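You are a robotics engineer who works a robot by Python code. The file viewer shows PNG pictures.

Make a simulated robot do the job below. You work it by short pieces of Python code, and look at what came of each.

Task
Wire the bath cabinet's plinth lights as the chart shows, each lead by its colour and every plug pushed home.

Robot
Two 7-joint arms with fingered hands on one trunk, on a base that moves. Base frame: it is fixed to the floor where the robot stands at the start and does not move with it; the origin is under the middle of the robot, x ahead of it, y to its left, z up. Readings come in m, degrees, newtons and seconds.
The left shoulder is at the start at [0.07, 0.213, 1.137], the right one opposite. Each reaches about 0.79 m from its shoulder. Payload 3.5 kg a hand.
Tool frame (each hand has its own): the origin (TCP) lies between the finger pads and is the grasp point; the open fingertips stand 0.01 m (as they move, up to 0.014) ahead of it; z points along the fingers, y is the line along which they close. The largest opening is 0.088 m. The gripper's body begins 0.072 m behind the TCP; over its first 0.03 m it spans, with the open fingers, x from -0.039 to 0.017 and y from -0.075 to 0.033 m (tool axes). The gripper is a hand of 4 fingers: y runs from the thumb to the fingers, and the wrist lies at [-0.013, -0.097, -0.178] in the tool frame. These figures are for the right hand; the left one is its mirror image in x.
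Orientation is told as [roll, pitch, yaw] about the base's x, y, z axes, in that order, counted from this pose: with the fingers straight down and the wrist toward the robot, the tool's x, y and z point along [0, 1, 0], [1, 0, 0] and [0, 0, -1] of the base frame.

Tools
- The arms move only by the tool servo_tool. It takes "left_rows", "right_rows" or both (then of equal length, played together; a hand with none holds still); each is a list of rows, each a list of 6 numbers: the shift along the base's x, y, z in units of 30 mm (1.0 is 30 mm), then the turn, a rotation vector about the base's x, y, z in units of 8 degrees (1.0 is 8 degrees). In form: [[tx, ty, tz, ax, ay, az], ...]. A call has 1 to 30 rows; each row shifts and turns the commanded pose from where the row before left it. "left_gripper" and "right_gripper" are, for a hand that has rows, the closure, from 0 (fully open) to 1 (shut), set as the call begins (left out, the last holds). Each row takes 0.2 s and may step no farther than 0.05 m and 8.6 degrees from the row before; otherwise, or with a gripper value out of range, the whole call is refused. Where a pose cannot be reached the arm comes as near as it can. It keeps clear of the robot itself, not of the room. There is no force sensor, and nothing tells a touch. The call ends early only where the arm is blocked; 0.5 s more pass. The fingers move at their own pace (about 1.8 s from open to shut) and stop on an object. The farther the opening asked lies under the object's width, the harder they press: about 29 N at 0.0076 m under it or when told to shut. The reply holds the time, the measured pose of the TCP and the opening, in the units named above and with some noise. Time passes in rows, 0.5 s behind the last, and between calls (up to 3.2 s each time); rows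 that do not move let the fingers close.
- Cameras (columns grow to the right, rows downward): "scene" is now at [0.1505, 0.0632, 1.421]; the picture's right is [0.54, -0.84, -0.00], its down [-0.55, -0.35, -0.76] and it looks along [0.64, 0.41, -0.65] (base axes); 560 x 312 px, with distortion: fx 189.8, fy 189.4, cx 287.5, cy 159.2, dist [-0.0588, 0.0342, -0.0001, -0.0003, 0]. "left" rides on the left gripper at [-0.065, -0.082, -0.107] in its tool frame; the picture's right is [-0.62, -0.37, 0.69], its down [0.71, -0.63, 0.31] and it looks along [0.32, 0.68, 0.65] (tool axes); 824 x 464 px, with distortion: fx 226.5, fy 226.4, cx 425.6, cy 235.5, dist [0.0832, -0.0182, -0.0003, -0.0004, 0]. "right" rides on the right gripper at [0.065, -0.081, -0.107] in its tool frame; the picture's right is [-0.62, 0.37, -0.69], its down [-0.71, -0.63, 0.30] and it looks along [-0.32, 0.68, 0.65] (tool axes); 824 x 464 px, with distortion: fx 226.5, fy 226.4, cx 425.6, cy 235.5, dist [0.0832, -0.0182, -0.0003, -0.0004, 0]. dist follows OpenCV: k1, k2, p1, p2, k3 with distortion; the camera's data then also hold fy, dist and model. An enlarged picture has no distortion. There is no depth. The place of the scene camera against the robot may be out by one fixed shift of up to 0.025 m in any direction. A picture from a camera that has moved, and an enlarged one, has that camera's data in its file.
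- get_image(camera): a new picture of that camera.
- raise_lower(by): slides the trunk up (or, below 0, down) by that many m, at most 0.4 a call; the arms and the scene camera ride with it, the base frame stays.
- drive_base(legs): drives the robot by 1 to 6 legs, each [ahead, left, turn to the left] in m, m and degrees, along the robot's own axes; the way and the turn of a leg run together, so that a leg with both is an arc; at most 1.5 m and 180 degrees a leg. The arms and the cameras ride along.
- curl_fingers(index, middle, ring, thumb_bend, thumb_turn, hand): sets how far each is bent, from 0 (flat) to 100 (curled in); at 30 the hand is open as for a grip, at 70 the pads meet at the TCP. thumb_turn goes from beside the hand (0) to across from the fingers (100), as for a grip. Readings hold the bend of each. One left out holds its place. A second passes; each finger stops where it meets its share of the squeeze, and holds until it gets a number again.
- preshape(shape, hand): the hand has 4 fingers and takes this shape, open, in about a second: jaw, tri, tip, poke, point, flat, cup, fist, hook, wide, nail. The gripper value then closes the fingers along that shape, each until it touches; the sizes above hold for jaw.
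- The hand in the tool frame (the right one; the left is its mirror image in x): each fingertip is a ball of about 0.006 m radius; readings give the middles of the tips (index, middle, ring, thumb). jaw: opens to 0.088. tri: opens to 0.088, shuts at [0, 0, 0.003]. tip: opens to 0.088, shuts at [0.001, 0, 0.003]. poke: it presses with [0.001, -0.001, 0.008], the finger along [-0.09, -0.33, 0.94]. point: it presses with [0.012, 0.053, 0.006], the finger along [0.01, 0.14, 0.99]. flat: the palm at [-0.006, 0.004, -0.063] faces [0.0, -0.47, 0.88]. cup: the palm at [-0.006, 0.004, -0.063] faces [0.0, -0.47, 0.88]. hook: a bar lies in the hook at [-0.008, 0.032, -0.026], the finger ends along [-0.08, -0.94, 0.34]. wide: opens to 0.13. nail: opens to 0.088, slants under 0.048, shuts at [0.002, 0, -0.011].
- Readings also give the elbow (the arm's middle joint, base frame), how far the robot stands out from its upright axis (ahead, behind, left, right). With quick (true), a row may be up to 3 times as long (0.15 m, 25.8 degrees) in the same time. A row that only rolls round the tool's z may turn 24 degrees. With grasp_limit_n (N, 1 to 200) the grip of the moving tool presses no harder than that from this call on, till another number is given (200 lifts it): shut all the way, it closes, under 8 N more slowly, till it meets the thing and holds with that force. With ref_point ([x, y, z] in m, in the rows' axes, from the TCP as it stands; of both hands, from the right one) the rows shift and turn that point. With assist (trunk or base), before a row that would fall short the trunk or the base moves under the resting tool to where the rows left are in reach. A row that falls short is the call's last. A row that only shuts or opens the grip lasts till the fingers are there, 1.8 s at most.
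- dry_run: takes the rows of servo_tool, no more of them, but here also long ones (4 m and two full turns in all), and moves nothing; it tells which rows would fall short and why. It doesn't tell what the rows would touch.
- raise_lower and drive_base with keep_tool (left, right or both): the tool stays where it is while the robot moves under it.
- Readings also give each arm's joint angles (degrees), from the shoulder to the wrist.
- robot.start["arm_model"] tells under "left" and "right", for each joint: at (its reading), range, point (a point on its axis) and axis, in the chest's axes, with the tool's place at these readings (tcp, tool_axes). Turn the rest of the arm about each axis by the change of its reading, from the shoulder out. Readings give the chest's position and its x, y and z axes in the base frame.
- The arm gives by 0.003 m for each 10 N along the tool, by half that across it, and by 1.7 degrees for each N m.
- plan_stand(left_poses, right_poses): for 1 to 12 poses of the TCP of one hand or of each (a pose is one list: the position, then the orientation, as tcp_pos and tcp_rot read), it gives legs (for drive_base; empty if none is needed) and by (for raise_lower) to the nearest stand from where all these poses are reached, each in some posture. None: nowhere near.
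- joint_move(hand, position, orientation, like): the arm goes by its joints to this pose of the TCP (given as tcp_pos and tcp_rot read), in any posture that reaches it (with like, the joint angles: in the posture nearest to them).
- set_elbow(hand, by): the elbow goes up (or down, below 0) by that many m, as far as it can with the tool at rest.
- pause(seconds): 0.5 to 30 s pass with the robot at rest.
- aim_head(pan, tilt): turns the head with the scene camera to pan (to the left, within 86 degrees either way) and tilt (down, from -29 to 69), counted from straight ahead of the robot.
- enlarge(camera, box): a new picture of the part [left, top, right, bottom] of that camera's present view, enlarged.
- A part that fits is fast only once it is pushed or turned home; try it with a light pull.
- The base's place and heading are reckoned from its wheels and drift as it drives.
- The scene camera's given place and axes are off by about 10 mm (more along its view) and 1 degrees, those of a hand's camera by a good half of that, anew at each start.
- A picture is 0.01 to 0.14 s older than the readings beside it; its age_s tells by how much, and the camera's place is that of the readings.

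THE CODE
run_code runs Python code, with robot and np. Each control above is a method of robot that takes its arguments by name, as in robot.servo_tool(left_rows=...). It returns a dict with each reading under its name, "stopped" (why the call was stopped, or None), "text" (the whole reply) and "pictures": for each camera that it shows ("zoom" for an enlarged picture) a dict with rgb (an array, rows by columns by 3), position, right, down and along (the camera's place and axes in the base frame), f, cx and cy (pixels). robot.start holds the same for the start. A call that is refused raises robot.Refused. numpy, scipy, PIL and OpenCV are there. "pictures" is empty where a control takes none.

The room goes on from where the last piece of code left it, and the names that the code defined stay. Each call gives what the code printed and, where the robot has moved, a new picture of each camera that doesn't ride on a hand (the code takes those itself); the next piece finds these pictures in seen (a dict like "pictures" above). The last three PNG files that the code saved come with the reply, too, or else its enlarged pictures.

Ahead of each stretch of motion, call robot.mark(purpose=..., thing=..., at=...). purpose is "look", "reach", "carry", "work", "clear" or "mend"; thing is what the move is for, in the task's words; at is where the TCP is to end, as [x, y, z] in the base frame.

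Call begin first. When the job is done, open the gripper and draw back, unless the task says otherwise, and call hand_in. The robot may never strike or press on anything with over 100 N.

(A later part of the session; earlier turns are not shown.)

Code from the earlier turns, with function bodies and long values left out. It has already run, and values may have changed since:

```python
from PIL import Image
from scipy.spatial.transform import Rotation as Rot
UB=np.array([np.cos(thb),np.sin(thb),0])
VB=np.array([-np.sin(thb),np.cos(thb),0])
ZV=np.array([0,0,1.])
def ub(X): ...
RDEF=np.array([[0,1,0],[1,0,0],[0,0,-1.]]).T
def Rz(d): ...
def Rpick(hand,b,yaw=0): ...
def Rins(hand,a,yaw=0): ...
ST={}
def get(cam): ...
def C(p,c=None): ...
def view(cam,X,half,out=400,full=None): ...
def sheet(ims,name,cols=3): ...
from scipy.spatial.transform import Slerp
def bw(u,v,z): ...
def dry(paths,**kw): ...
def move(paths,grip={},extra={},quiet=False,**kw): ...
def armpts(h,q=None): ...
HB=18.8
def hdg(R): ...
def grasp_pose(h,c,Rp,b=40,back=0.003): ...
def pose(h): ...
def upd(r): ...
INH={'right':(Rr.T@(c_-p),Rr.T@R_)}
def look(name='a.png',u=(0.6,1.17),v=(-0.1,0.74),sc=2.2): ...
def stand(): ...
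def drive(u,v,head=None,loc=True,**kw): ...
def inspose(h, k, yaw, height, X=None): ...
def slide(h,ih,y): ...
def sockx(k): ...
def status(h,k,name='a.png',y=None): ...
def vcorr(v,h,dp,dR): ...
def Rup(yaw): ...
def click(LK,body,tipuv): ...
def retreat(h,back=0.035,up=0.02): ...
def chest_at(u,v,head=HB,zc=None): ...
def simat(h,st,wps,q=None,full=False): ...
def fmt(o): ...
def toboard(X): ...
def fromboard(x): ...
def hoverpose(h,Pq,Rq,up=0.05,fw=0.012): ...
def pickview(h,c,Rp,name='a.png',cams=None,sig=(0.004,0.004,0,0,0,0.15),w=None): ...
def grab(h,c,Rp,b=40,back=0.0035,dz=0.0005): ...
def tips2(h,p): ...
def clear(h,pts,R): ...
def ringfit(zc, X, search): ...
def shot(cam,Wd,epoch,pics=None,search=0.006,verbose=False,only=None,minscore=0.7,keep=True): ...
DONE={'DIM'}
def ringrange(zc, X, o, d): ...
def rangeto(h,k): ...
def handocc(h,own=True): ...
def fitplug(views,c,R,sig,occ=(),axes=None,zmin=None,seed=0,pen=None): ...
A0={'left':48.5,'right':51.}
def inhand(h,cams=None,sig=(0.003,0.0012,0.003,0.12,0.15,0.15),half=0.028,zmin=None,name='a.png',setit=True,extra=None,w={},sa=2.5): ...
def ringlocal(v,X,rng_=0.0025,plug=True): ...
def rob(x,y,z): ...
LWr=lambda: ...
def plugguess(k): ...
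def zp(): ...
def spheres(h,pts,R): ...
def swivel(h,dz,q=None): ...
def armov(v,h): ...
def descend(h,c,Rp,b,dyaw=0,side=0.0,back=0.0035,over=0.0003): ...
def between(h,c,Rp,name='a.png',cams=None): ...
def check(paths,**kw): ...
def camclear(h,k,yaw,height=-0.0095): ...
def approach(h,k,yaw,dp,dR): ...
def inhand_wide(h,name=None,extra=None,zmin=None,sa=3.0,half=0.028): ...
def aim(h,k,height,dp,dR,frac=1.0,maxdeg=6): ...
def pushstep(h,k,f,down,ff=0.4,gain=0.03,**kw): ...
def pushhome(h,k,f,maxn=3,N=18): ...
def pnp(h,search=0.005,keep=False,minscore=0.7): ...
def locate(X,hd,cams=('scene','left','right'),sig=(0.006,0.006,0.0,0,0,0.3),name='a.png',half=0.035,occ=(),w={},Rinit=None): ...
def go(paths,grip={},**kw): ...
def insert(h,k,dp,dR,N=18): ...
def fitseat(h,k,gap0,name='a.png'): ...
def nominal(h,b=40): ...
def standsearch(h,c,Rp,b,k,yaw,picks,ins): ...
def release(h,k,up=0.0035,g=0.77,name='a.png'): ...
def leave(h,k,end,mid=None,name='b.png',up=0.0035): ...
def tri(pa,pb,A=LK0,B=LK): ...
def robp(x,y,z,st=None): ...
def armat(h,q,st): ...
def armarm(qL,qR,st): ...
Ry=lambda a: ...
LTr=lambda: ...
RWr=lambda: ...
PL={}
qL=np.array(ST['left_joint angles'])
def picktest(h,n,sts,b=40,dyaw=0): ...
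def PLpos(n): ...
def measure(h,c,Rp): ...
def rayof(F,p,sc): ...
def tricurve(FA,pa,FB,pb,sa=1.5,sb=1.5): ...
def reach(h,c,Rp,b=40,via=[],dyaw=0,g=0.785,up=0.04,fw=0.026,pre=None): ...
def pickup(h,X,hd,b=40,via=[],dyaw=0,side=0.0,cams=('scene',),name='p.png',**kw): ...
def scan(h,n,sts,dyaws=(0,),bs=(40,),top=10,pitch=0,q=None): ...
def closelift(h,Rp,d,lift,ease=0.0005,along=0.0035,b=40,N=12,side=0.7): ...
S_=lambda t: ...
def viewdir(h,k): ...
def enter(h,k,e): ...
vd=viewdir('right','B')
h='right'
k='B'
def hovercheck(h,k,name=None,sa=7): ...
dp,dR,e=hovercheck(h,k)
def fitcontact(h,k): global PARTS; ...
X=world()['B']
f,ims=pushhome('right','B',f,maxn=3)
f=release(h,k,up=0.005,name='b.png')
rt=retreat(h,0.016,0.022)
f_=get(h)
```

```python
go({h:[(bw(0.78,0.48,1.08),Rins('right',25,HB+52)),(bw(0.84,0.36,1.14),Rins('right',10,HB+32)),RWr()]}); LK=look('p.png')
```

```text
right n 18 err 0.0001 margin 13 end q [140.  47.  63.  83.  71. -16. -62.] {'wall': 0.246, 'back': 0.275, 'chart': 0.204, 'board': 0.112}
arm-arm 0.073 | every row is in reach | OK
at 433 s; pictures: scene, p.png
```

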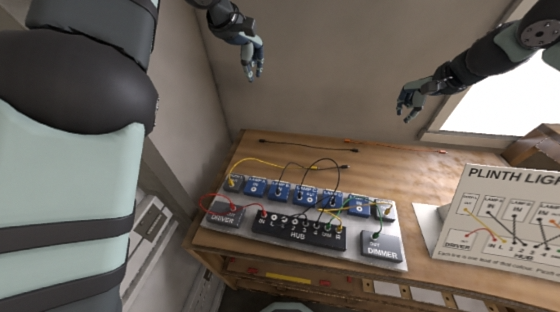

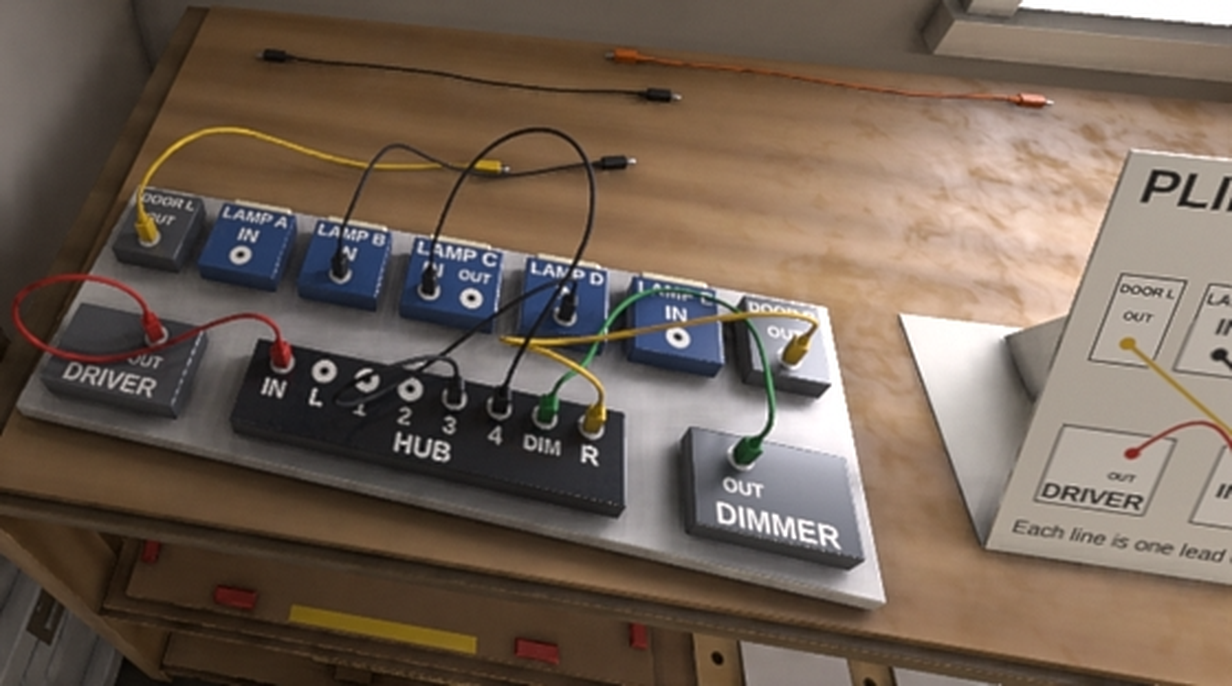

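```python
X,hd=click(LK,(614,162),(635,160)); c_,R_=locate(X,hd,('right',),name='p.png'); PL['bk2R']=(toboard(c_),hdg(R_))
Pq,Rq=grasp_pose('left',c_,R_,40); nominal('left',40)
for st in [(0.275,0.33,HB),(0.26,0.33,HB),(0.275,0.36,HB),(0.25,0.35,HB-8)]:
    o=simat('left',st,[(bw(0.94,0.32,1.15),Rpick('left',25,HB)),(Pq+0.16*ZV+0.03*UB+0.02*VB,Rq),(Pq+0.075*ZV+0.02*UB,Rq),(Pq,Rq),(bw(0.96,0.38,1.05),Rq)]); print(np.round(np.array(st)-[0,0,HB],2),fmt(o),o[3]['q'].round())
    for st2 in [(0.17,0.37,HB),(0.17,0.33,HB)]:
        o2=simat('left',st2,[(bw(0.8,0.47,1.08),Rins('left',10,HB-40)),inspose('left','1',90,0.08),inspose('left','1',90,-0.015)],o[-1]['q']); print('       ',fmt(o2[1:]))
```

```text
plug [0.9792 0.275  0.8168] heading vs bench -74.0 pitch 0.0 roll 0.0 score 0.59 ['right']
[0.28 0.33 0.  ] m 2 q4= 44 w0.22 c0.34 b0.33 ez1.30 | m 2 q4= 48 w0.22 c0.29 b0.18 ez1.22 | m 1 q4= 45 w0.22 c0.27 b0.09 ez1.17 | m 1 q4= 45 w0.22 c0.27 b0.02 ez1.12 | m 7 q4= 76 w0.22 c0.28 b0.03 ez1.31 [ 92. -22. -12.  45. -10.   6.  62.]
        m 9 q4=125 w0.15 c0.42 b0.13 ez1.33 | m14 q4=118 w0.14 c0.43 b0.03 ez1.25
        m 5 q4=124 w0.14 c0.42 b0.13 ez1.32 | m 6 q4=117 w0.14 c0.43 b0.03 ez1.24
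[0.26 0.33 0.  ] m 7 q4= 34 w0.22 c0.34 b0.33 ez1.29 | m 2 q4= 37 w0.22 c0.29 b0.18 ez1.19 | m 1 q4= 33 w0.22 c0.27 b0.09 ez1.14 | m 1 q4= 33 w0.22 c0.27 b0.02 ez1.10 | m 6 q4= 69 w0.22 c0.28 b0.03 ez1.29 [ 86. -22. -21.  33. -13.   1.  69.]
        m 9 q4=125 w0.15 c0.42 b0.13 ez1.33 | m14 q4=118 w0.14 c0.43 b0.03 ez1.25
        m 5 q4=124 w0.14 c0.42 b0.13 ez1.32 | m 6 q4=117 w0.14 c0.43 b0.03 ez1.24
[0.28 0.36 0.  ] m 1 q4= 39 w0.19 c0.34 b0.33 ez1.29 | m 1 q4= 44 w0.19 c0.29 b0.18 ez1.21 | m 1 q4= 39 w0.19 c0.27 b0.09 ez1.15 | m 1 q4= 38 w0.19 c0.27 b0.02 ez1.11 | m 9 q4= 75 w0.19 c0.28 b0.03 ez1.31 [ 89. -22.  -4.  38.  -4.   1.  56.]
        m10 q4=125 w0.15 c0.42 b0.13 ez1.33 | m14 q4=118 w0.14 c0.43 b0.03 ez1.25
        m 5 q4=124 w0.14 c0.42 b0.13 ez1.32 | m 6 q4=117 w0.14 c0.43 b0.03 ez1.24
[ 0.25  0.35 -8.  ] m 7 q4= 46 w0.21 c0.34 b0.33 ez1.31 | m 5 q4= 48 w0.21 c0.29 b0.18 ez1.21 | m 3 q4= 45 w0.21 c0.27 b0.09 ez1.16 | m 2 q4= 45 w0.21 c0.27 b0.02 ez1.12 | m 5 q4= 75 w0.21 c0.28 b0.03 ez1.29 [ 90. -21. -30.  45. -15.   9.  79.]
        m 9 q4=125 w0.15 c0.42 b0.13 ez1.33 | m14 q4=118 w0.14 c0.43 b0.03 ez1.25
        m 5 q4=124 w0.14 c0.42 b0.13 ez1.32 | m 6 q4=117 w0.14 c0.43 b0.03 ez1.24
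at 433 s; pictures: p.png
```

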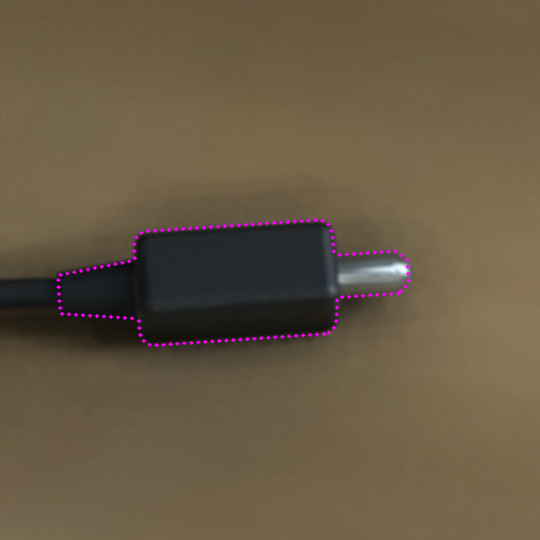

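```python
robot.mark(purpose='reach',thing='black lead, plug for HUB 1',at=c_.tolist())
drive(0.268,0.29,HB-4); print(ub(pose('left')[0]))
X,hd=PLpos('bk2R')
out=pickup('left',X,hd,40,via=[(bw(0.95,0.31,1.13),Rpick('left',25,HB+2))],cams=(),pre=[0.16*ZV+0.03*UB+0.015*VB,0.075*ZV+0.012*UB+0.003*VB],fw=0.02)
print(out and out[1]); LK=look('b.png')
```

```text
stand [ 0.271  0.291 15.5  ] 434.4
reloc {'scene': 5, 'left': 2, 'right': 0} shift [-1.94  3.29  0.    0.12]
[0.8809 0.3358 1.231 ]
left n 19 err 0.0001 margin 1 end q [ 96. -19. -21.  57. -18.  15.  66.] {'wall': 0.266, 'back': 0.158, 'chart': 0.262, 'board': 0.018}
arm-arm 0.277 | every row is in reach | OK
plug [0.9799 0.2769 0.8168] heading vs bench -74.2 pitch 0.0 roll 0.0 score 0.60 ['left']
plug [0.981  0.2768 0.815 ] heading vs bench -74.4 pitch 0.0 roll 0.0 score 0.59 ['left']
left rows 5 err mm [ 1.7 -2.7  1.5] deg [-0.1 -0.1  0.4] w 0.019 q [98.6, -11.0, -3.2, 58.0, -11.6, 12.1, 49.3] elbow [0.64 0.42 1.16]
plug [0.981  0.2748 0.8161] heading vs bench -74.7 pitch 0.0 roll 0.0 score 0.57 ['left']
plug centre from pinch: along 2.3 side 0.1 up -1.0 tcp above plug z 5.1
[ 0.0023  0.0001 -0.001 ]
at 440 s; pictures: scene, a.png, p.png, b.png
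```

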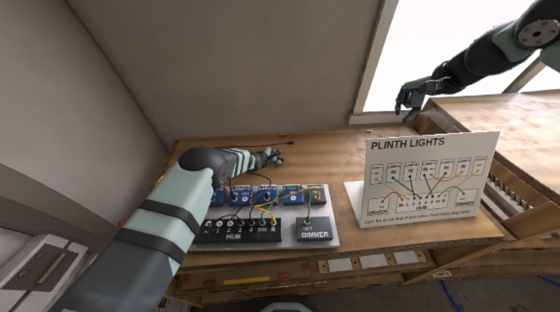

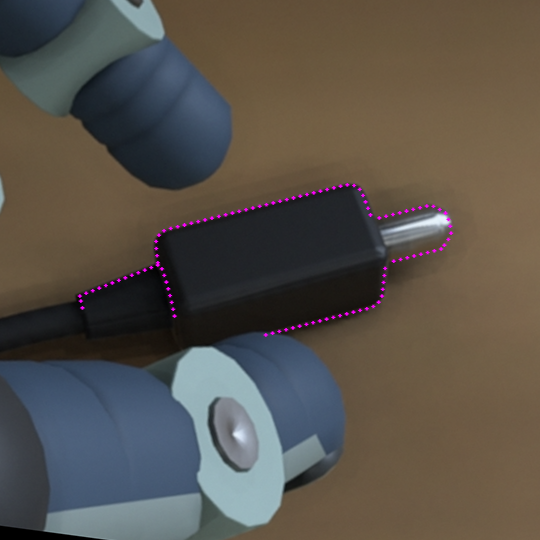

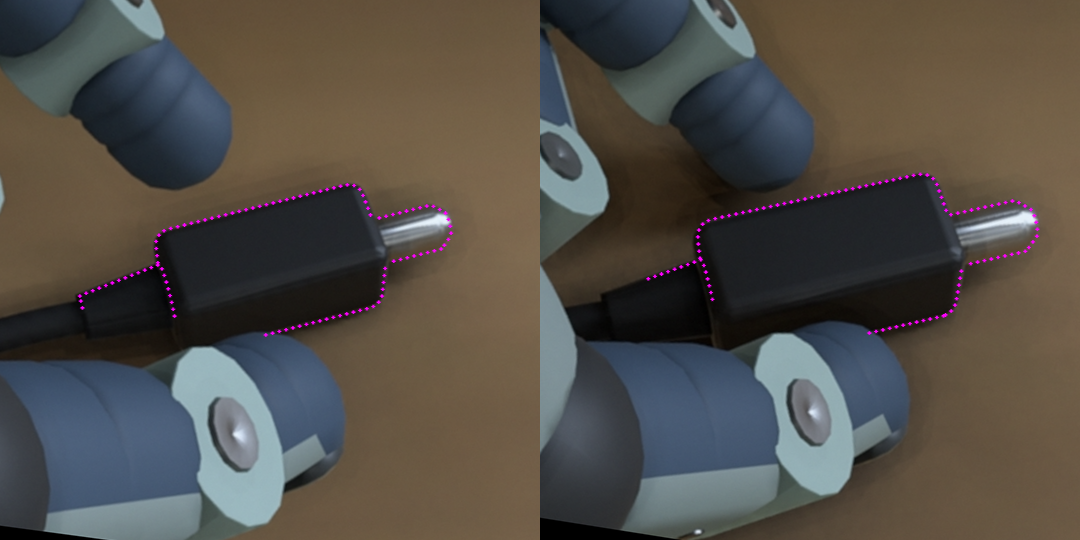

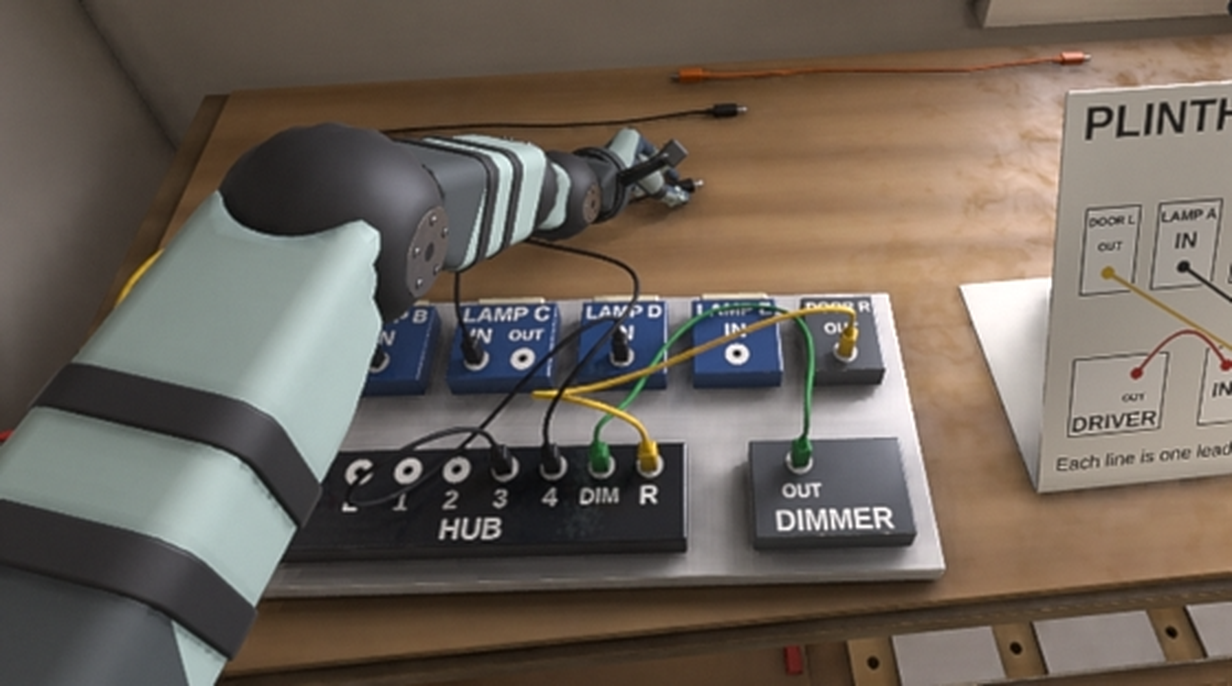

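```python
R3_,d=out; nominal('left',40)
robot.mark(purpose='carry',thing='black lead, plug for HUB 1',at=inspose('left','1',90,0.03)[0].tolist())
ok=closelift('left',R3_,d,0.08*ZV+0.035*VB+0.005*UB,ease=-0.0008); print(ok,ST['left_width']); LK=look('b.png')
```

```text
left in hand c [-3.5  0.1 10. ] a 49.7 ytilt 0.5 roll -1.6 up -0.6 along 5.1 score 0.64
True 0.0072
at 443 s; pictures: scene, a.png, b.png
```

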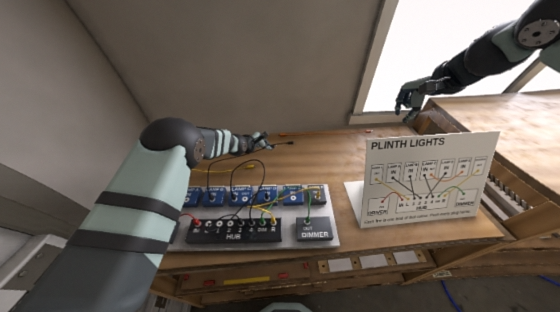

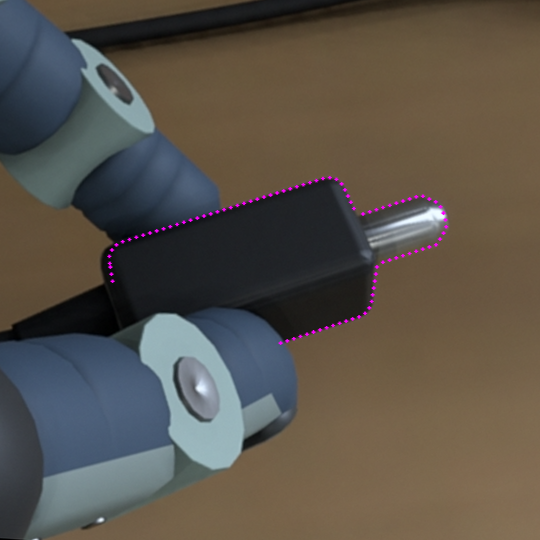

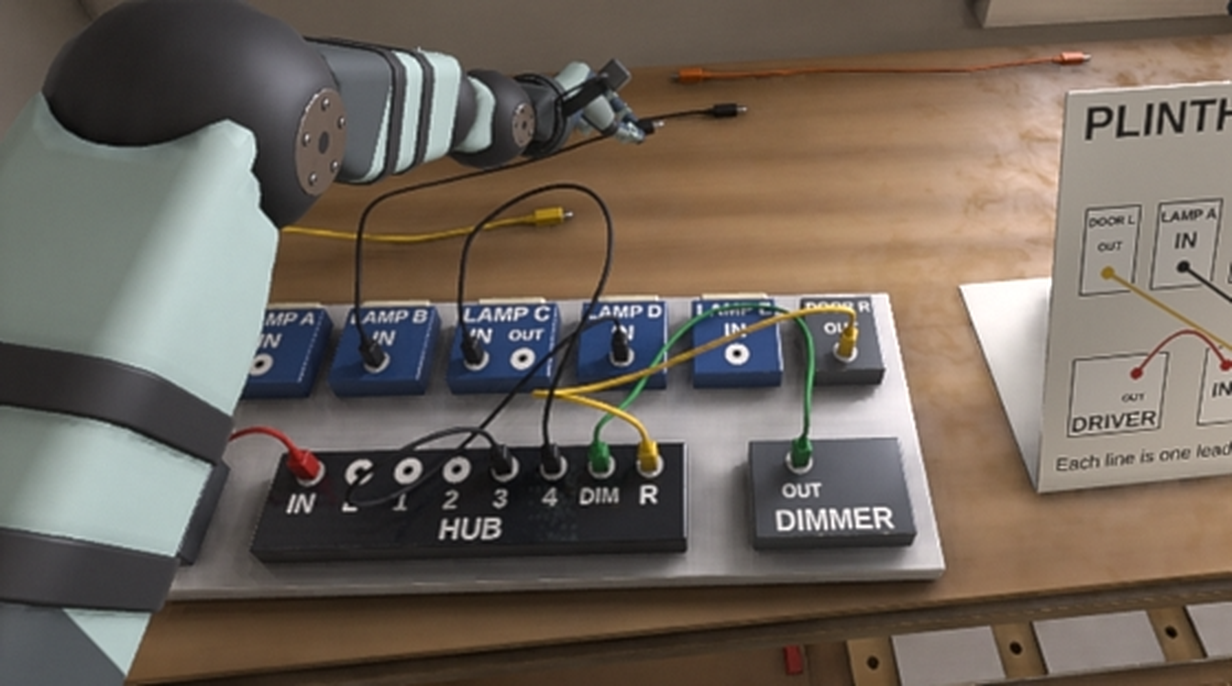

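```python
h='left'; k='1'; yaw=90
p,Rr=pose(h); Pi,Ri=inspose(h,k,yaw,0.02)
sl=Slerp([0,1],Rot.from_matrix([Rr,Ri])); S_=lambda t: sl(t).as_matrix()
go({h:[(bw(0.96,0.33,1.0),S_(0.17)),(bw(0.91,0.34,1.07),S_(0.45))]})
drive(0.172,0.36,HB)
p,Rr=pose(h); Pi,Ri=inspose(h,k,yaw,0.02); print(ub(p))
sl=Slerp([0,1],Rot.from_matrix([Rr,Ri])); 
path={h:[(Pi+0.12*ZV+0.035*UB-0.005*VB,S_(0.9)),(Pi+0.03*ZV+0.02*UB+0.003*VB,Ri),(Pi,Ri,1.6)]}
if check(path):
    move(path); print(clear(h,armpts(h),pose(h)[1]))
    dp,dR,e=hovercheck(h,k,'p.png'); f_=get(h); Image.fromarray(f_['rgb']).resize((1236,696),Image.LANCZOS).save('b.png')
```

```text
left n 11 err 0.0001 margin 5 end q [141. -18. -21.  93. -44.  14.  -3.] {'wall': 0.266, 'back': 0.184, 'chart': 0.295, 'board': 0.11}
arm-arm 0.295 | every row is in reach | OK
stand [ 0.168  0.358 18.3  ] 447.4
reloc {'scene': 5, 'left': 2, 'right': 0} shift [-2.22 -0.4   0.    0.14]
[0.807  0.4458 1.0698]
left n 17 err 0.0001 margin 9 end q [ 125.   -7.  -21.  123.  -70.   31. -125.] {'wall': 0.137, 'back': 0.366, 'chart': 0.422, 'board': 0.067}
arm-arm 0.301 | every row is in reach | OK
left rows 17 err mm [-2.8 -0.3  1.7] deg [-0.1  0.3 -0. ] w 0.0075 q [127.1, -3.4, -18.1, 124.9, -66.8, 29.6, -127.6] elbow [0.49 0.56 1.3 ]
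{'wall': np.float64(0.13768661109616626), 'back': np.float64(0.533695969657702), 'chart': np.float64(0.4318885655709791), 'board': np.float64(0.0726252310369824)}
pnp 3 [-0.5 -1.1  1.8] ring 0.86 [-0.  -0.1  0. ] 1.016
left in hand c [-3.8 -0.2  8.7] a 51.8 ytilt -2.6 roll -3.0 up 0.4 along 4.5 score 0.69
1 pin tip - socket (u,v,z) mm [-5.6  1.2 24.2] tilt [-2.3  3. ]
at 452 s; pictures: scene, p.png, b.png
```

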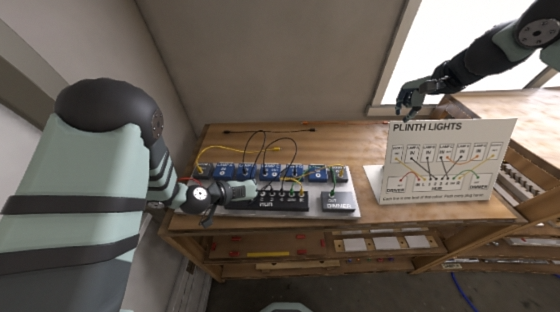

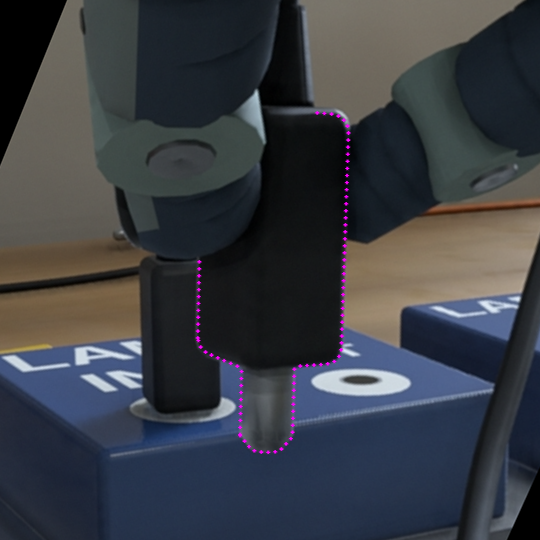

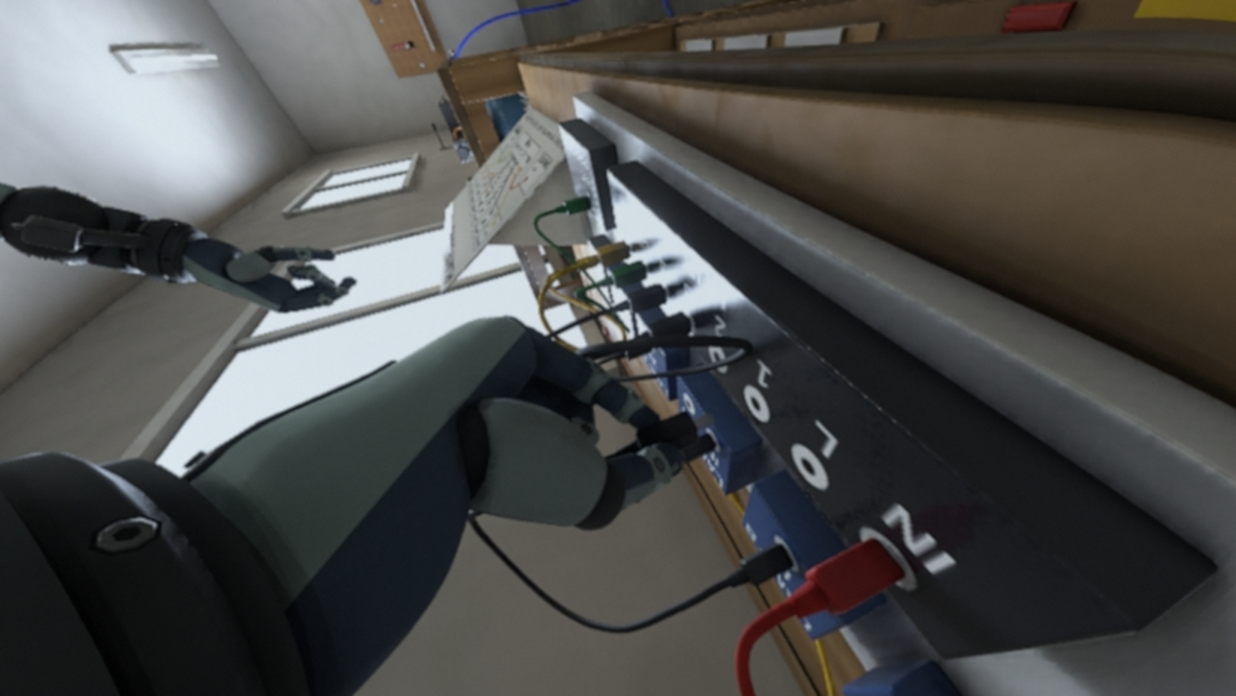

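```python
A0['left']=52
f=insert('left','1',dp,dR); print(f and {a:f[a] for a in('gap','lean','score')},ST['left_width'])
```

```text
pnp 2 [-0.3 -1.5  2.4] ring 0.85 [ 0.  -0.   0.1] 1.016
left in hand c [-3.9 -0.2  8.7] a 52.6 ytilt -3.4 roll -3.1 up 0.5 along 4.5 score 0.69
1 pin tip - socket (u,v,z) mm [-0.3  0.4  5.8] tilt [-1.3  1.9]
pnp 2 [-1.1 -1.2  1.7] 1 gap 7.6 mm lean [ 1.  -1.1] tcp [-2.8 -1.  27.5] inh [-3.6 -0.8  6.8] score 0.63 ring 0.82 [-0. -0. -0.] 1.016
  step [-0.3  1.6 -5.8]
pnp 2 [ 0.4 -0.9  1.9] 1 gap 5.5 mm lean [ 0.5 -2.5] tcp [-3.1 -1.6 23.9] inh [-2.4 -0.9  6. ] score 0.63 ring 0.80 [-0. -0. -0.] 1.012
  step [ 0.1  2.3 -3.7]
pnp 2 [ 0.1 -0.9  1.6] 1 gap 2.5 mm lean [ 0.7 -0.5] tcp [-3.1 -0.6 20.9] inh [-2.3 -0.6  6.1] score 0.67 ring 0.76 [-0.  -0.1  0. ] 1.008
  step [-0.2  1.4 -3. ]
pnp 1 [ 0.2 -1.4  1.5] 1 gap 0.3 mm lean [ 0.8 -0.1] tcp [-2.4 -0.3 18.4] inh [-2.4 -0.6  5.4] score 0.68 ring 0.75 [-0.  -0.2  0.1] 1.0
{'gap': np.float64(0.00034908686980050785), 'lean': array([0.0143, 0.0034, 0.    ]), 'score': 0.68} 0.0055
at 456 s; pictures: scene, a.png
```

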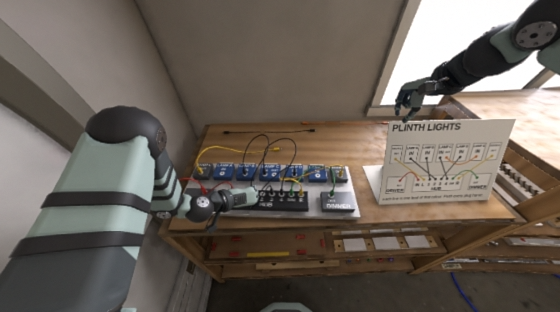

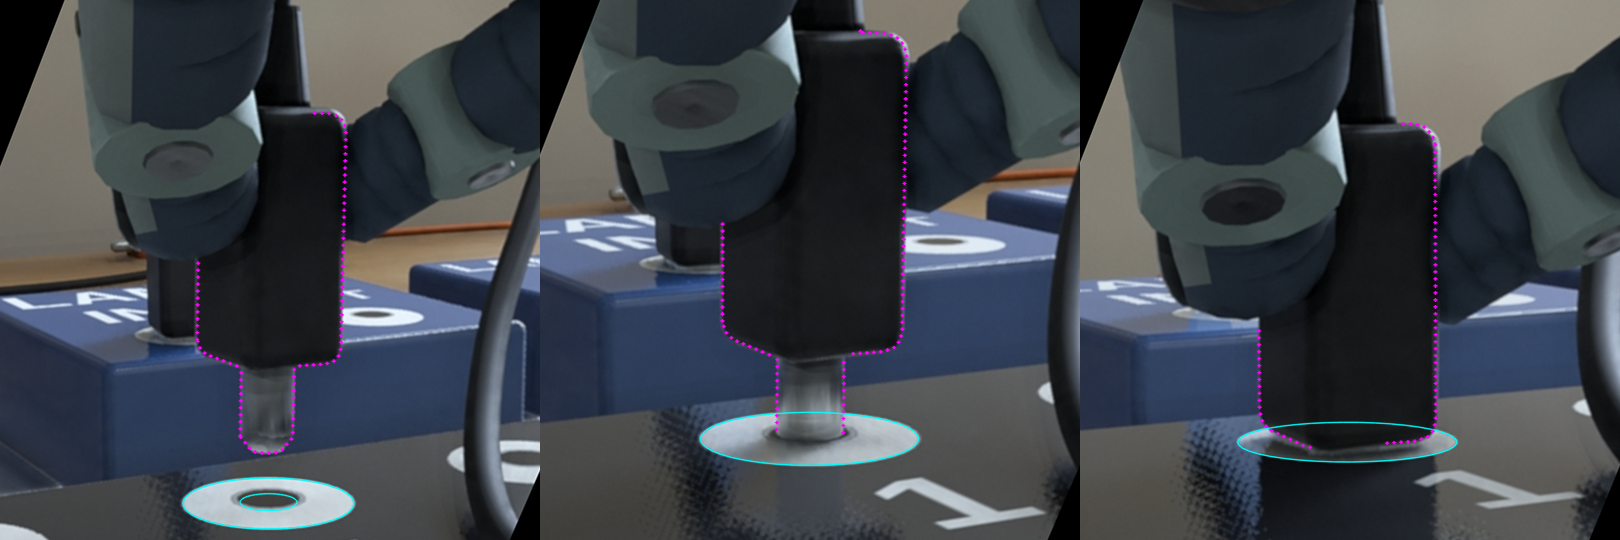

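```python
INHs=dict(INH); nominal('right',40)
S2=(0.285,0.45,HB+38); c_,hd=PLpos('bk1'); st0=tuple(stand()); hd0=st0[2]
for dy in (0,-8):
  for z in (1.14,1.10):
    Pq,Rq=grasp_pose('right',c_,Rz(hd+dy),40)
    oR=simat('right',S2+(z,),[(Pq+[0,0,0.14]-0.03*UB,Rq),(Pq,Rq),(bw(0.98,0.64,0.93),Rq),(bw(0.88,0.62,1.0),Rins('right',10,HB+45)),inspose('right','A',76,0.06),inspose('right','A',76,-0.015)]); print(dy,z,fmt(oR))
rt=retreat('left',0.028,0.02)
o=simat('left',st0,[rt,(rt[0]+[0,0,0.08],rt[1]),(rt[0]+[0,0,0.2]+0.03*UB-0.03*VB,Rins('left',25,HB-60))]); print(fmt(o)); q1=o[-1]['q']
res=[]
for x in (0.42,0.48,0.54):
  for y in (-0.16,-0.11,-0.06):
    for z in (1.25,1.32,1.38):
      for name,R in [('down25',Rpick('left',0,hd0-25)),('down50',Rpick('left',0,hd0-50)),('fwd30',Rz(hd0-45)@Ry(-30)@RDEF)]:
        o=simat('left',st0,[(robp(x,y,z),R)],q1)[-1]
        if o['err']>0.002: continue
        pts,Rt=armat('left',o['q'],S2); cl=clear('left',pts,Rt); aa=min(armarm(o['q'],r['q'],S2) for r in oR)
        res.append((min(cl['wall'],aa),(x,y,z),name,'m%.0f'%o['m'],o['q'].round(),'wall %.3f'%cl['wall'],'elbow',ub(pts[3]).round(2),'aa %.3f'%aa))
for r in sorted(res,key=lambda r:-r[0])[:12]: print(*r[1:])
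print(len(res),{a:b for a,b in ST.items() if 'stand' in a or 'out' in a}); INH.update(INHs)
Image.fromarray(np.zeros((15,9,3),np.uint8)).save('z.png')
```

```text
0 1.14 m54 q4= 61 w0.16 c0.25 b0.16 ez1.17 | m23 q4= 25 w0.16 c0.26 b0.02 ez1.07 | m55 q4= 86 w0.17 c0.20 b0.03 ez1.16 | m20 q4= 98 w0.17 c0.21 b0.13 ez1.26 | m 1 q4=134 w0.16 c0.29 b0.09 ez1.28 | m 1 q4=127 w0.17 c0.38 b0.02 ez1.23
0 1.1 m49 q4= 61 w0.16 c0.23 b0.16 ez1.15 | m35 q4= 37 w0.16 c0.26 b0.02 ez1.06 | m49 q4= 87 w0.17 c0.20 b0.03 ez1.14 | m17 q4= 96 w0.17 c0.20 b0.13 ez1.24 | m 1 q4=136 w0.16 c0.28 b0.09 ez1.27 | m 1 q4=131 w0.17 c0.36 b0.02 ez1.22
-8 1.14 m51 q4= 65 w0.15 c0.25 b0.16 ez1.17 | m34 q4= 36 w0.15 c0.27 b0.02 ez1.08 | m51 q4= 88 w0.15 c0.22 b0.03 ez1.16 | m22 q4= 99 w0.17 c0.22 b0.13 ez1.26 | m 1 q4=134 w0.16 c0.30 b0.09 ez1.28 | m 1 q4=127 w0.17 c0.38 b0.02 ez1.23
-8 1.1 m46 q4= 65 w0.15 c0.23 b0.16 ez1.15 | m42 q4= 44 w0.15 c0.26 b0.02 ez1.07 | m45 q4= 89 w0.15 c0.21 b0.03 ez1.14 | m18 q4= 96 w0.17 c0.21 b0.13 ez1.24 | m 1 q4=136 w0.16 c0.28 b0.09 ez1.27 | m 1 q4=131 w0.17 c0.36 b0.02 ez1.22
m11 q4=127 w0.12 c0.43 b0.04 ez1.27 | m11 q4=133 w0.12 c0.44 b0.06 ez1.34 | m 1 q4=115 w0.14 c0.42 b0.14 ez1.40
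(0.54, -0.11, 1.25) down25 m1 [154. -22.  18.  52. -15. -58.  20.] wall 0.076 elbow [0.4  0.66 1.37] aa 0.048
(0.54, -0.16, 1.25) down50 m1 [138. -22.  31.  30.  -8. -68.  -6.] wall 0.068 elbow [0.44 0.68 1.33] aa 0.046
(0.54, -0.16, 1.25) fwd30 m1 [164. -22.  15.  80. -28.  -5.   9.] wall 0.068 elbow [0.36 0.63 1.4 ] aa 0.042
(0.54, -0.06, 1.25) down25 m4 [158. -19.   9.  61. -27. -52.  24.] wall 0.035 elbow [0.37 0.66 1.39] aa 0.088
(0.54, -0.11, 1.25) fwd30 m3 [166. -20.   8.  87. -36.  -2.   6.] wall 0.029 elbow [0.34 0.64 1.4 ] aa 0.083
(0.54, -0.11, 1.32) fwd30 m2 [166. -21.   1.  73. -44. -12.  17.] wall 0.025 elbow [0.35 0.64 1.4 ] aa 0.109
(0.54, -0.11, 1.25) down50 m7 [144. -16.  18.  41. -36. -61.  12.] wall 0.012 elbow [0.41 0.71 1.35] aa 0.078
(0.54, -0.06, 1.25) fwd30 m3 [167. -15.   4.  92. -40.  -2.   0.] wall -0.010 elbow [0.33 0.66 1.41] aa 0.113
(0.54, -0.06, 1.32) fwd30 m2 [168. -17.  -4.  78. -49. -10.  13.] wall -0.013 elbow [0.33 0.65 1.41] aa 0.146
(0.54, -0.06, 1.32) down50 m12 [139. -11.  28.  22. -29. -81.   5.] wall -0.020 elbow [0.42 0.73 1.34] aa 0.140
(0.54, -0.06, 1.38) fwd30 m6 [164. -14.  -5.  61. -52. -21.  22.] wall -0.020 elbow [0.33 0.67 1.41] aa 0.176
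(0.54, -0.06, 1.25) down50 m12 [149. -11.  13.  52. -41. -56.  10.] wall -0.025 elbow [0.38 0.72 1.37] aa 0.116
12 {'stands out': [0.597, 0.265, 0.337, 0.484], "left joints allow a turn about the tool's z of": [40.0, -140.0], "right joints allow a turn about the tool's z of": [100.0, -90.0]}
at 456 s; pictures: z.png
```

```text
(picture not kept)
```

```python
LT2=lambda:(robp(0.54,-0.10,1.27),Rpick('left',0,stand()[2]-25))
rt=retreat('left',0.022,0.022)
leave('left','1',LT2(),mid=[(rt[0]+[0,0,0.075]+0.005*VB,rt[1]),(rt[0]+[0,0,0.2]+0.02*UB-0.04*VB,Rins('left',25,HB-60))])
LK=look('p.png'); qL=np.array(ST['left_joint angles']); print(qL,clear('left',*armat('left',qL,S2)),ub(armat('left',qL,S2)[0][3]))
nominal('right',40); Pq,Rq=grasp_pose('right',c_,Rz(hd-8),40)
oR=simat('right',S2,[(Pq+[0,0,0.14]-0.03*UB,Rq),(Pq,Rq),(bw(1.0,0.66,0.93),Rq)]); print(fmt(oR),[round(armarm(qL,r['q'],S2),3) for r in oR])
for S3 in [(0.27,0.44,HB+20),(0.25,0.44,HB+25),(0.24,0.45,HB+30),(0.22,0.45,HB+38)]:
    o=simat('right',S3,[(bw(0.88,0.62,1.0),Rins('right',10,HB+45)),inspose('right','A',76,0.06),inspose('right','A',76,-0.015)],oR[-1]['q']); print(S3,fmt(o),o[-1]['q'].round(),[round(armarm(qL,r['q'],S3),3) for r in o])
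```

```text
pnp 1 [ 0.2 -1.3  2.3] 1 gap 0.3 mm lean [ 1.6 -1.1] tcp [-1.9  1.2 17.3] inh [-1.8  1.3  4.6] score 0.68 ring 0.75 [-0.  -0.3  0.1] 1.0
left n 21 err 0.0046 margin 1 end q [153. -22.  13.  46. -25. -61.  28.] {'wall': 0.122, 'back': 0.444, 'chart': 0.325, 'board': 0.033}
arm-arm 0.118 | left hand would fall short: row 21 (row 21: the arm would meet the robot's body; short by 0.01 m and 1.0 degrees; the last pose is in reach with the trunk moved by 0.05 m; with assist the robot looks for a place from which the rows are in reach) | NOT OK
Traceback (most recent call last):
  File "code205", line 3, in <module>
    leave('left','1',LT2(),mid=[(rt[0]+[0,0,0.075]+0.005*VB,rt[1]),(rt[0]+[0,0,0.2]+0.02*UB-0.04*VB,Rins('left',25,HB-60))])
    ~~~~~^^^^^^^^^^^^^^^^^^^^^^^^^^^^^^^^^^^^^^^^^^^^^^^^^^^^^^^^^^^^^^^^^^^^^^^^^^^^^^^^^^^^^^^^^^^^^^^^^^^^^^^^^^^^^^^^^^^
  File "code114", line 9, in leave
    go({h:[rt]+mid+[end]})
    ~~^^^^^^^^^^^^^^^^^^^^
  File "code99", line 3, in go
    if not check(paths,**kw): raise RuntimeError('path not clear')
                              ^^^^^^^^^^^^^^^^^^^^^^^^^^^^^^^^^^^^
RuntimeError: path not clear
at 457 s; pictures: scene, b.png
```

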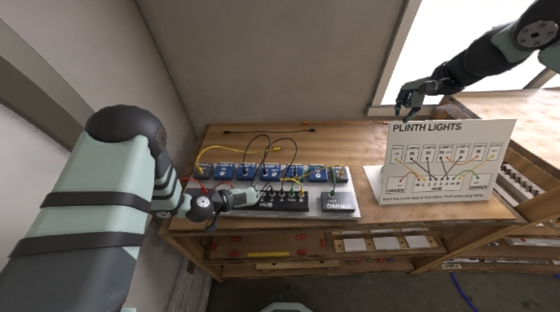

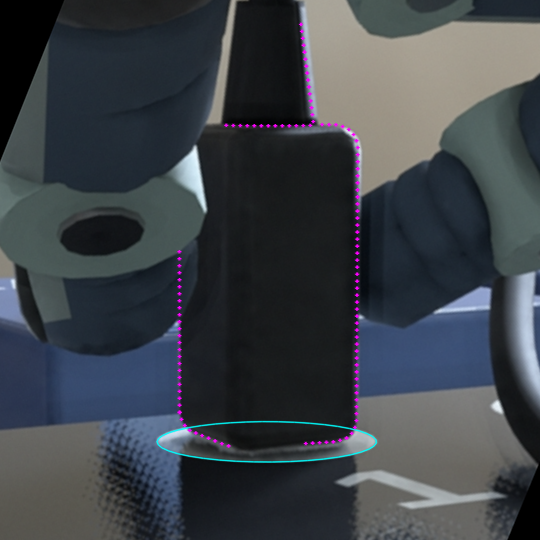

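```python
rt=retreat('left',0.022,0.022); pre=[rt,(rt[0]+[0,0,0.075]+0.005*VB,rt[1]),(rt[0]+[0,0,0.19]+0.02*UB-0.04*VB,Rins('left',25,HB-60))]
st0=tuple(stand()); hd0=st0[2]; q1=simat('left',st0,pre)[-1]['q']; nominal('right',40); Pq,Rq=grasp_pose('right',c_,Rz(hd-8),40)
oR=simat('right',S2,[(Pq+[0,0,0.14]-0.03*UB,Rq),(Pq,Rq),(bw(1.0,0.66,0.93),Rq)]); res=[]
for x in (0.46,0.50,0.54,0.58):
  for y in (-0.12,-0.09,-0.06,-0.03):
    for z in (1.12,1.18,1.24):
      for name,R in [('d0',Rpick('left',0,hd0)),('d-25',Rpick('left',0,hd0-25)),('d+20',Rpick('left',0,hd0+20)),('s25',Rpick('left',25,hd0-10))]:
        o=simat('left',st0,[(robp(x,y,z),R)],q1)[-1]
        if o['err']>0.002: continue
        pts,Rt=armat('left',o['q'],S2); cl=clear('left',pts,Rt); aa=min(armarm(o['q'],r['q'],S2) for r in oR)
        res.append((min(cl['wall'],aa)+0.002*min(o['m'],5),(x,y,z),name,'m%.0f'%o['m'],o['q'].round(),'wall %.3f'%cl['wall'],'aa %.3f'%aa,R))
for r in sorted(res,key=lambda r:-r[0])[:12]: print(*r[1:-1],dry({'left':pre+[(robp(*r[1]),r[-1])]})[:70].replace('\n',' '))
print(len(res)); Image.fromarray(np.zeros((16,9,3),np.uint8)).save('z.png')
```

```text
(0.5, -0.12, 1.12) d-25 m1 [160. -22.  31.  85.   1. -31.  13.] wall 0.100 aa 0.129 every row is in reach left fingertips at the last pose, as now bent (b
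(0.5, -0.09, 1.12) d-25 m1 [163. -22.  24.  90.  -8. -28.  15.] wall 0.090 aa 0.156 every row is in reach left fingertips at the last pose, as now bent (b
(0.54, -0.12, 1.12) d-25 m1 [152. -22.  29.  74.   4. -34.   8.] wall 0.090 aa 0.126 every row is in reach left fingertips at the last pose, as now bent (b
(0.54, -0.12, 1.24) d-25 m1 [153. -22.  24.  53.  -4. -57.  12.] wall 0.090 aa 0.186 left hand would fall short: row 20, 21 (row 20: the arm would meet the
(0.54, -0.12, 1.18) d-25 m1 [154. -22.  26.  66.  -1. -45.  11.] wall 0.090 aa 0.157 every row is in reach left fingertips at the last pose, as now bent (b
(0.54, -0.12, 1.12) d0 m1 [133. -22.  67.  50.  73. -20. -16.] wall 0.075 aa 0.109 left hand would fall short: row 21, 22 (row 21: the arm would meet the
(0.54, -0.09, 1.12) d0 m1 [151. -22.  39.  73.  35. -36.  14.] wall 0.072 aa 0.131 every row is in reach left fingertips at the last pose, as now bent (b
(0.5, -0.12, 1.18) s25 m3 [165. -20.  18.  87. -24. -25.  46.] wall 0.067 aa 0.171 every row is in reach left fingertips at the last pose, as now bent (b
(0.5, -0.12, 1.12) s25 m1 [162. -22.  19.  94. -20. -15.  43.] wall 0.070 aa 0.147 every row is in reach left fingertips at the last pose, as now bent (b
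(0.5, -0.06, 1.12) d-25 m1 [166. -22.  18.  94. -15. -26.  15.] wall 0.067 aa 0.184 every row is in reach left fingertips at the last pose, as now bent (b
(0.54, -0.09, 1.12) d-25 m1 [155. -22.  21.  80.  -7. -32.  12.] wall 0.066 aa 0.148 every row is in reach left fingertips at the last pose, as now bent (b
(0.54, -0.09, 1.18) d-25 m1 [158. -22.  17.  71. -14. -42.  17.] wall 0.066 aa 0.184 every row is in reach left fingertips at the last pose, as now bent (b
71
at 457 s; pictures: scene, z.png
```

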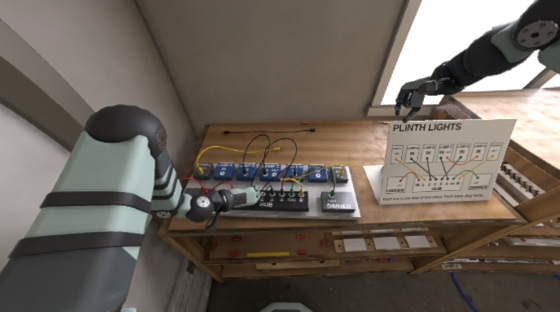

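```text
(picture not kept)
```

```python
robot.mark(purpose='clear',thing='plug in HUB 1',at=robp(0.54,-0.10,1.18).tolist())
go({'left':pre+[(robp(0.54,-0.10,1.18),Rpick('left',0,hd0-25))]})
LK=look('p.png'); qL=np.array(ST['left_joint angles']); print(qL,clear('left',*armat('left',qL,S2)),ub(armat('left',qL,S2)[0][3]))
print(fmt(oR),[round(armarm(qL,r['q'],S2),3) for r in oR])
for S3 in [(0.27,0.44,HB+20),(0.25,0.44,HB+25),(0.24,0.45,HB+30),(0.22,0.45,HB+38),(0.20,0.45,HB+38)]:
  for yaw in (72,80):
    o=simat('right',S3,[(bw(0.88,0.62,1.0),Rins('right',10,HB+45)),inspose('right','A',yaw,0.06),inspose('right','A',yaw,-0.015)],oR[-1]['q']); print(np.round(np.array(S3)-[0,0,HB],2),yaw,fmt(o[1:]),o[-1]['q'].round(),[round(armarm(qL,r['q'],S3),3) for r in o])
for yaw in (65,72,80,87): print(camclear('right','A',yaw))
```

```text
left n 19 err 0.0002 margin 1 end q [157. -22.  20.  70. -10. -43.  15.] {'wall': 0.124, 'back': 0.444, 'chart': 0.269, 'board': 0.034}
arm-arm 0.089 | every row is in reach | OK
[154.9 -17.   32.3  69.8   9.3 -43.    1.7] {'wall': np.float64(0.0791571679141409), 'back': np.float64(0.3842987396584453), 'chart': np.float64(0.6245989986836448), 'board': np.float64(0.35176762680419615)} [0.3808 0.6668 1.3825]
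m51 q4= 65 w0.15 c0.25 b0.16 ez1.17 | m34 q4= 36 w0.15 c0.27 b0.02 ez1.08 | m52 q4= 79 w0.15 c0.24 b0.03 ez1.16 [np.float64(0.173), np.float64(0.224), np.float64(0.177)]
[ 0.27  0.44 20.  ] 72 m17 q4=111 w0.16 c0.33 b0.09 ez1.29 | m12 q4=106 w0.16 c0.37 b0.02 ez1.23 [112. -11.  46. 106.  59.  47. -40.] [np.float64(-0.037), np.float64(0.026), np.float64(0.023)]
[ 0.27  0.44 20.  ] 80 m24 q4=116 w0.17 c0.33 b0.09 ez1.29 | m20 q4=111 w0.17 c0.36 b0.02 ez1.23 [113.  -3.  45. 111.  44.  52. -58.] [np.float64(-0.037), np.float64(0.038), np.float64(0.026)]
[ 0.25  0.44 25.  ] 72 m23 q4=113 w0.16 c0.33 b0.09 ez1.28 | m20 q4=108 w0.16 c0.38 b0.02 ez1.23 [111.  -3.  44. 108.  58.  49. -42.] [np.float64(-0.036), np.float64(0.037), np.float64(0.028)]
[ 0.25  0.44 25.  ] 80 m27 q4=117 w0.17 c0.33 b0.09 ez1.29 | m28 q4=112 w0.17 c0.36 b0.02 ez1.23 [112.   5.  43. 112.  42.  53. -62.] [np.float64(-0.036), np.float64(0.05), np.float64(0.049)]
[ 0.24  0.45 30.  ] 72 m19 q4=119 w0.16 c0.32 b0.09 ez1.28 | m23 q4=113 w0.16 c0.39 b0.02 ez1.23 [111.   6.  43. 113.  61.  52. -41.] [np.float64(0.011), np.float64(0.054), np.float64(0.053)]
[ 0.24  0.45 30.  ] 80 m22 q4=122 w0.17 c0.32 b0.09 ez1.28 | m27 q4=117 w0.17 c0.35 b0.02 ez1.23 [112.  15.  42. 117.  42.  57. -65.] [np.float64(0.011), np.float64(0.071), np.float64(0.092)]
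[ 0.22  0.45 38.  ] 72 m16 q4=123 w0.16 c0.32 b0.09 ez1.28 | m21 q4=117 w0.16 c0.39 b0.02 ez1.22 [111.  19.  42. 117.  63.  56. -42.] [np.float64(0.084), np.float64(0.08), np.float64(0.11)]
[ 0.22  0.45 38.  ] 80 m18 q4=126 w0.17 c0.31 b0.09 ez1.27 | m23 q4=121 w0.17 c0.33 b0.02 ez1.22 [112.  30.  39. 121.  39.  60. -73.] [np.float64(0.084), np.float64(0.101), np.float64(0.15)]
[ 0.2   0.45 38.  ] 72 m23 q4=120 w0.16 c0.33 b0.09 ez1.27 | m29 q4=115 w0.16 c0.38 b0.02 ez1.22 [112.  22.  40. 115.  54.  56. -53.] [np.float64(0.098), np.float64(0.084), np.float64(0.123)]
[ 0.2   0.45 38.  ] 80 m21 q4=123 w0.17 c0.32 b0.09 ez1.27 | m26 q4=118 w0.17 c0.32 b0.02 ez1.22 [113.  33.  37. 118.  30.  58. -82.] [np.float64(0.098), np.float64(0.104), np.float64(0.16)]
yaw 65 cam (board) [-0.105  0.161  0.041] clear 0.028 plugs 0.053
yaw 72 cam (board) [-0.101  0.142  0.041] clear 0.025 plugs 0.040
yaw 80 cam (board) [-0.093  0.122  0.041] clear 0.024 plugs 0.029
yaw 87 cam (board) [-0.085  0.105  0.041] clear 0.024 plugs 0.022
at 462 s; pictures: scene, p.png
```

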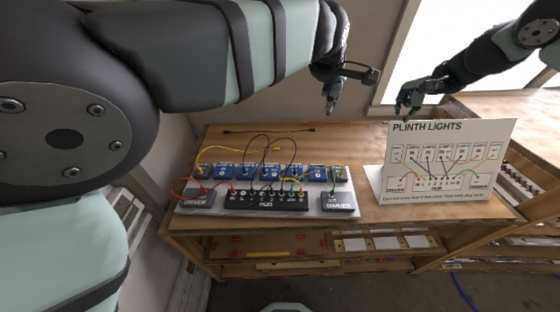

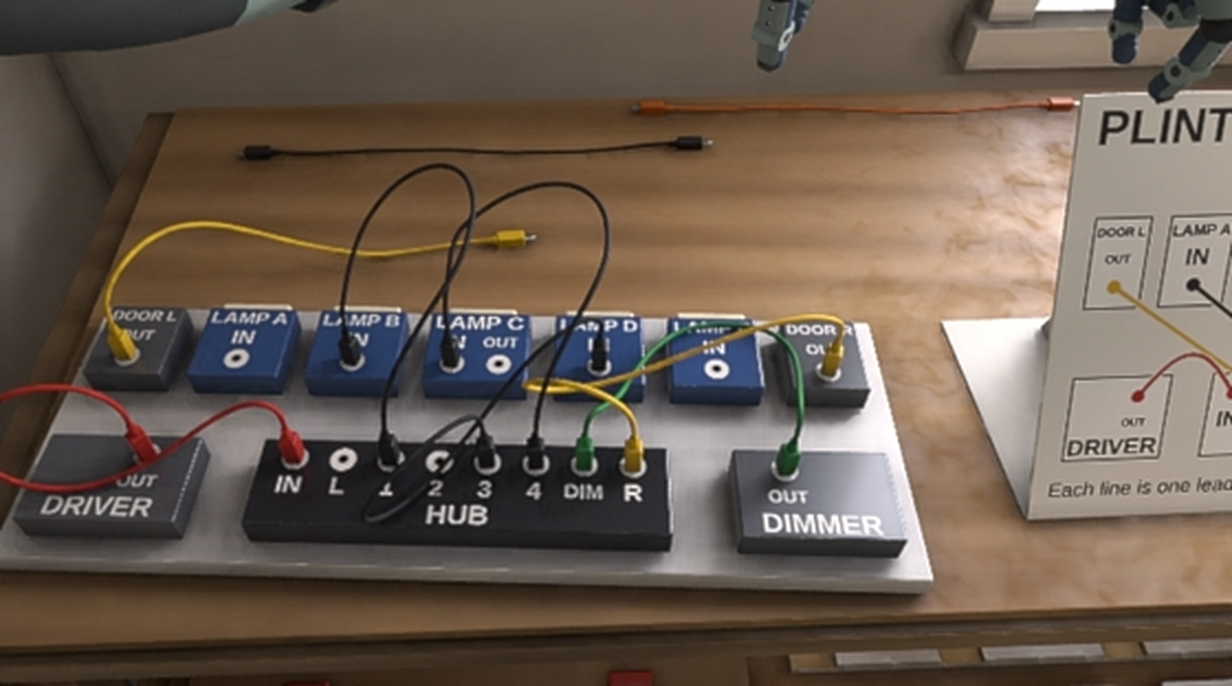

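```python
X,hd=click(LK,(257,152),(238,154)); c_,R_=locate(X,HB+92,('scene',),name=None); PL['bk1']=(toboard(c_),hdg(R_))
robot.mark(purpose='reach',thing='black lead, plug for LAMP A IN',at=c_.tolist())
drive(0.283,0.45,HB+38)
print(clear('left',armpts('left'),pose('left')[1]),ub(pose('right')[0]))
X,hd=PLpos('bk1')
out=pickup('right',X,hd,40,dyaw=-7,cams=())
print(out and out[1])
```

```text
plug [1.0741 0.6704 0.8168] heading vs bench 92.2 pitch 0.0 roll 0.0 score 0.48 ['scene']
stand [ 0.285  0.458 57.7  ] 464.8
reloc {'scene': 2, 'left': 1, 'right': 1} shift [ 9.15 -1.86  0.    1.32]
{'wall': np.float64(0.06386454320840745), 'back': np.float64(0.3854886089394456), 'chart': np.float64(0.6386859627193493), 'board': np.float64(0.3489978898592091)} [0.9075 0.5767 1.1507]
right n 17 err 0.0001 margin 16 end q [ 80.  32.  67.  39.  15.   3. -13.] {'wall': 0.145, 'back': 0.082, 'chart': 0.269, 'board': 0.018}
arm-arm 0.091 | every row is in reach | OK
plug [1.0757 0.665  0.8168] heading vs bench 91.6 pitch 0.0 roll 0.0 score 0.68 ['right']
plug [1.0775 0.6655 0.8141] heading vs bench 92.0 pitch 0.0 roll 0.0 score 0.68 ['right']
right rows 6 err mm [0.5 0.  1.7] deg [ 0.  -0.2 -0.1] w 0.0213 q [81.6, 34.7, 63.9, 44.8, 13.7, 5.0, -11.3] elbow [0.76 0.38 1.09]
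plug [1.0764 0.6651 0.8175] heading vs bench 92.1 pitch 0.0 roll 0.0 score 0.64 ['right']
plug centre from pinch: along 3.5 side 0.2 up 0.7 tcp above plug z 4.9
[0.0035 0.0002 0.0007]
at 470 s; pictures: scene, a.png, p.png
```

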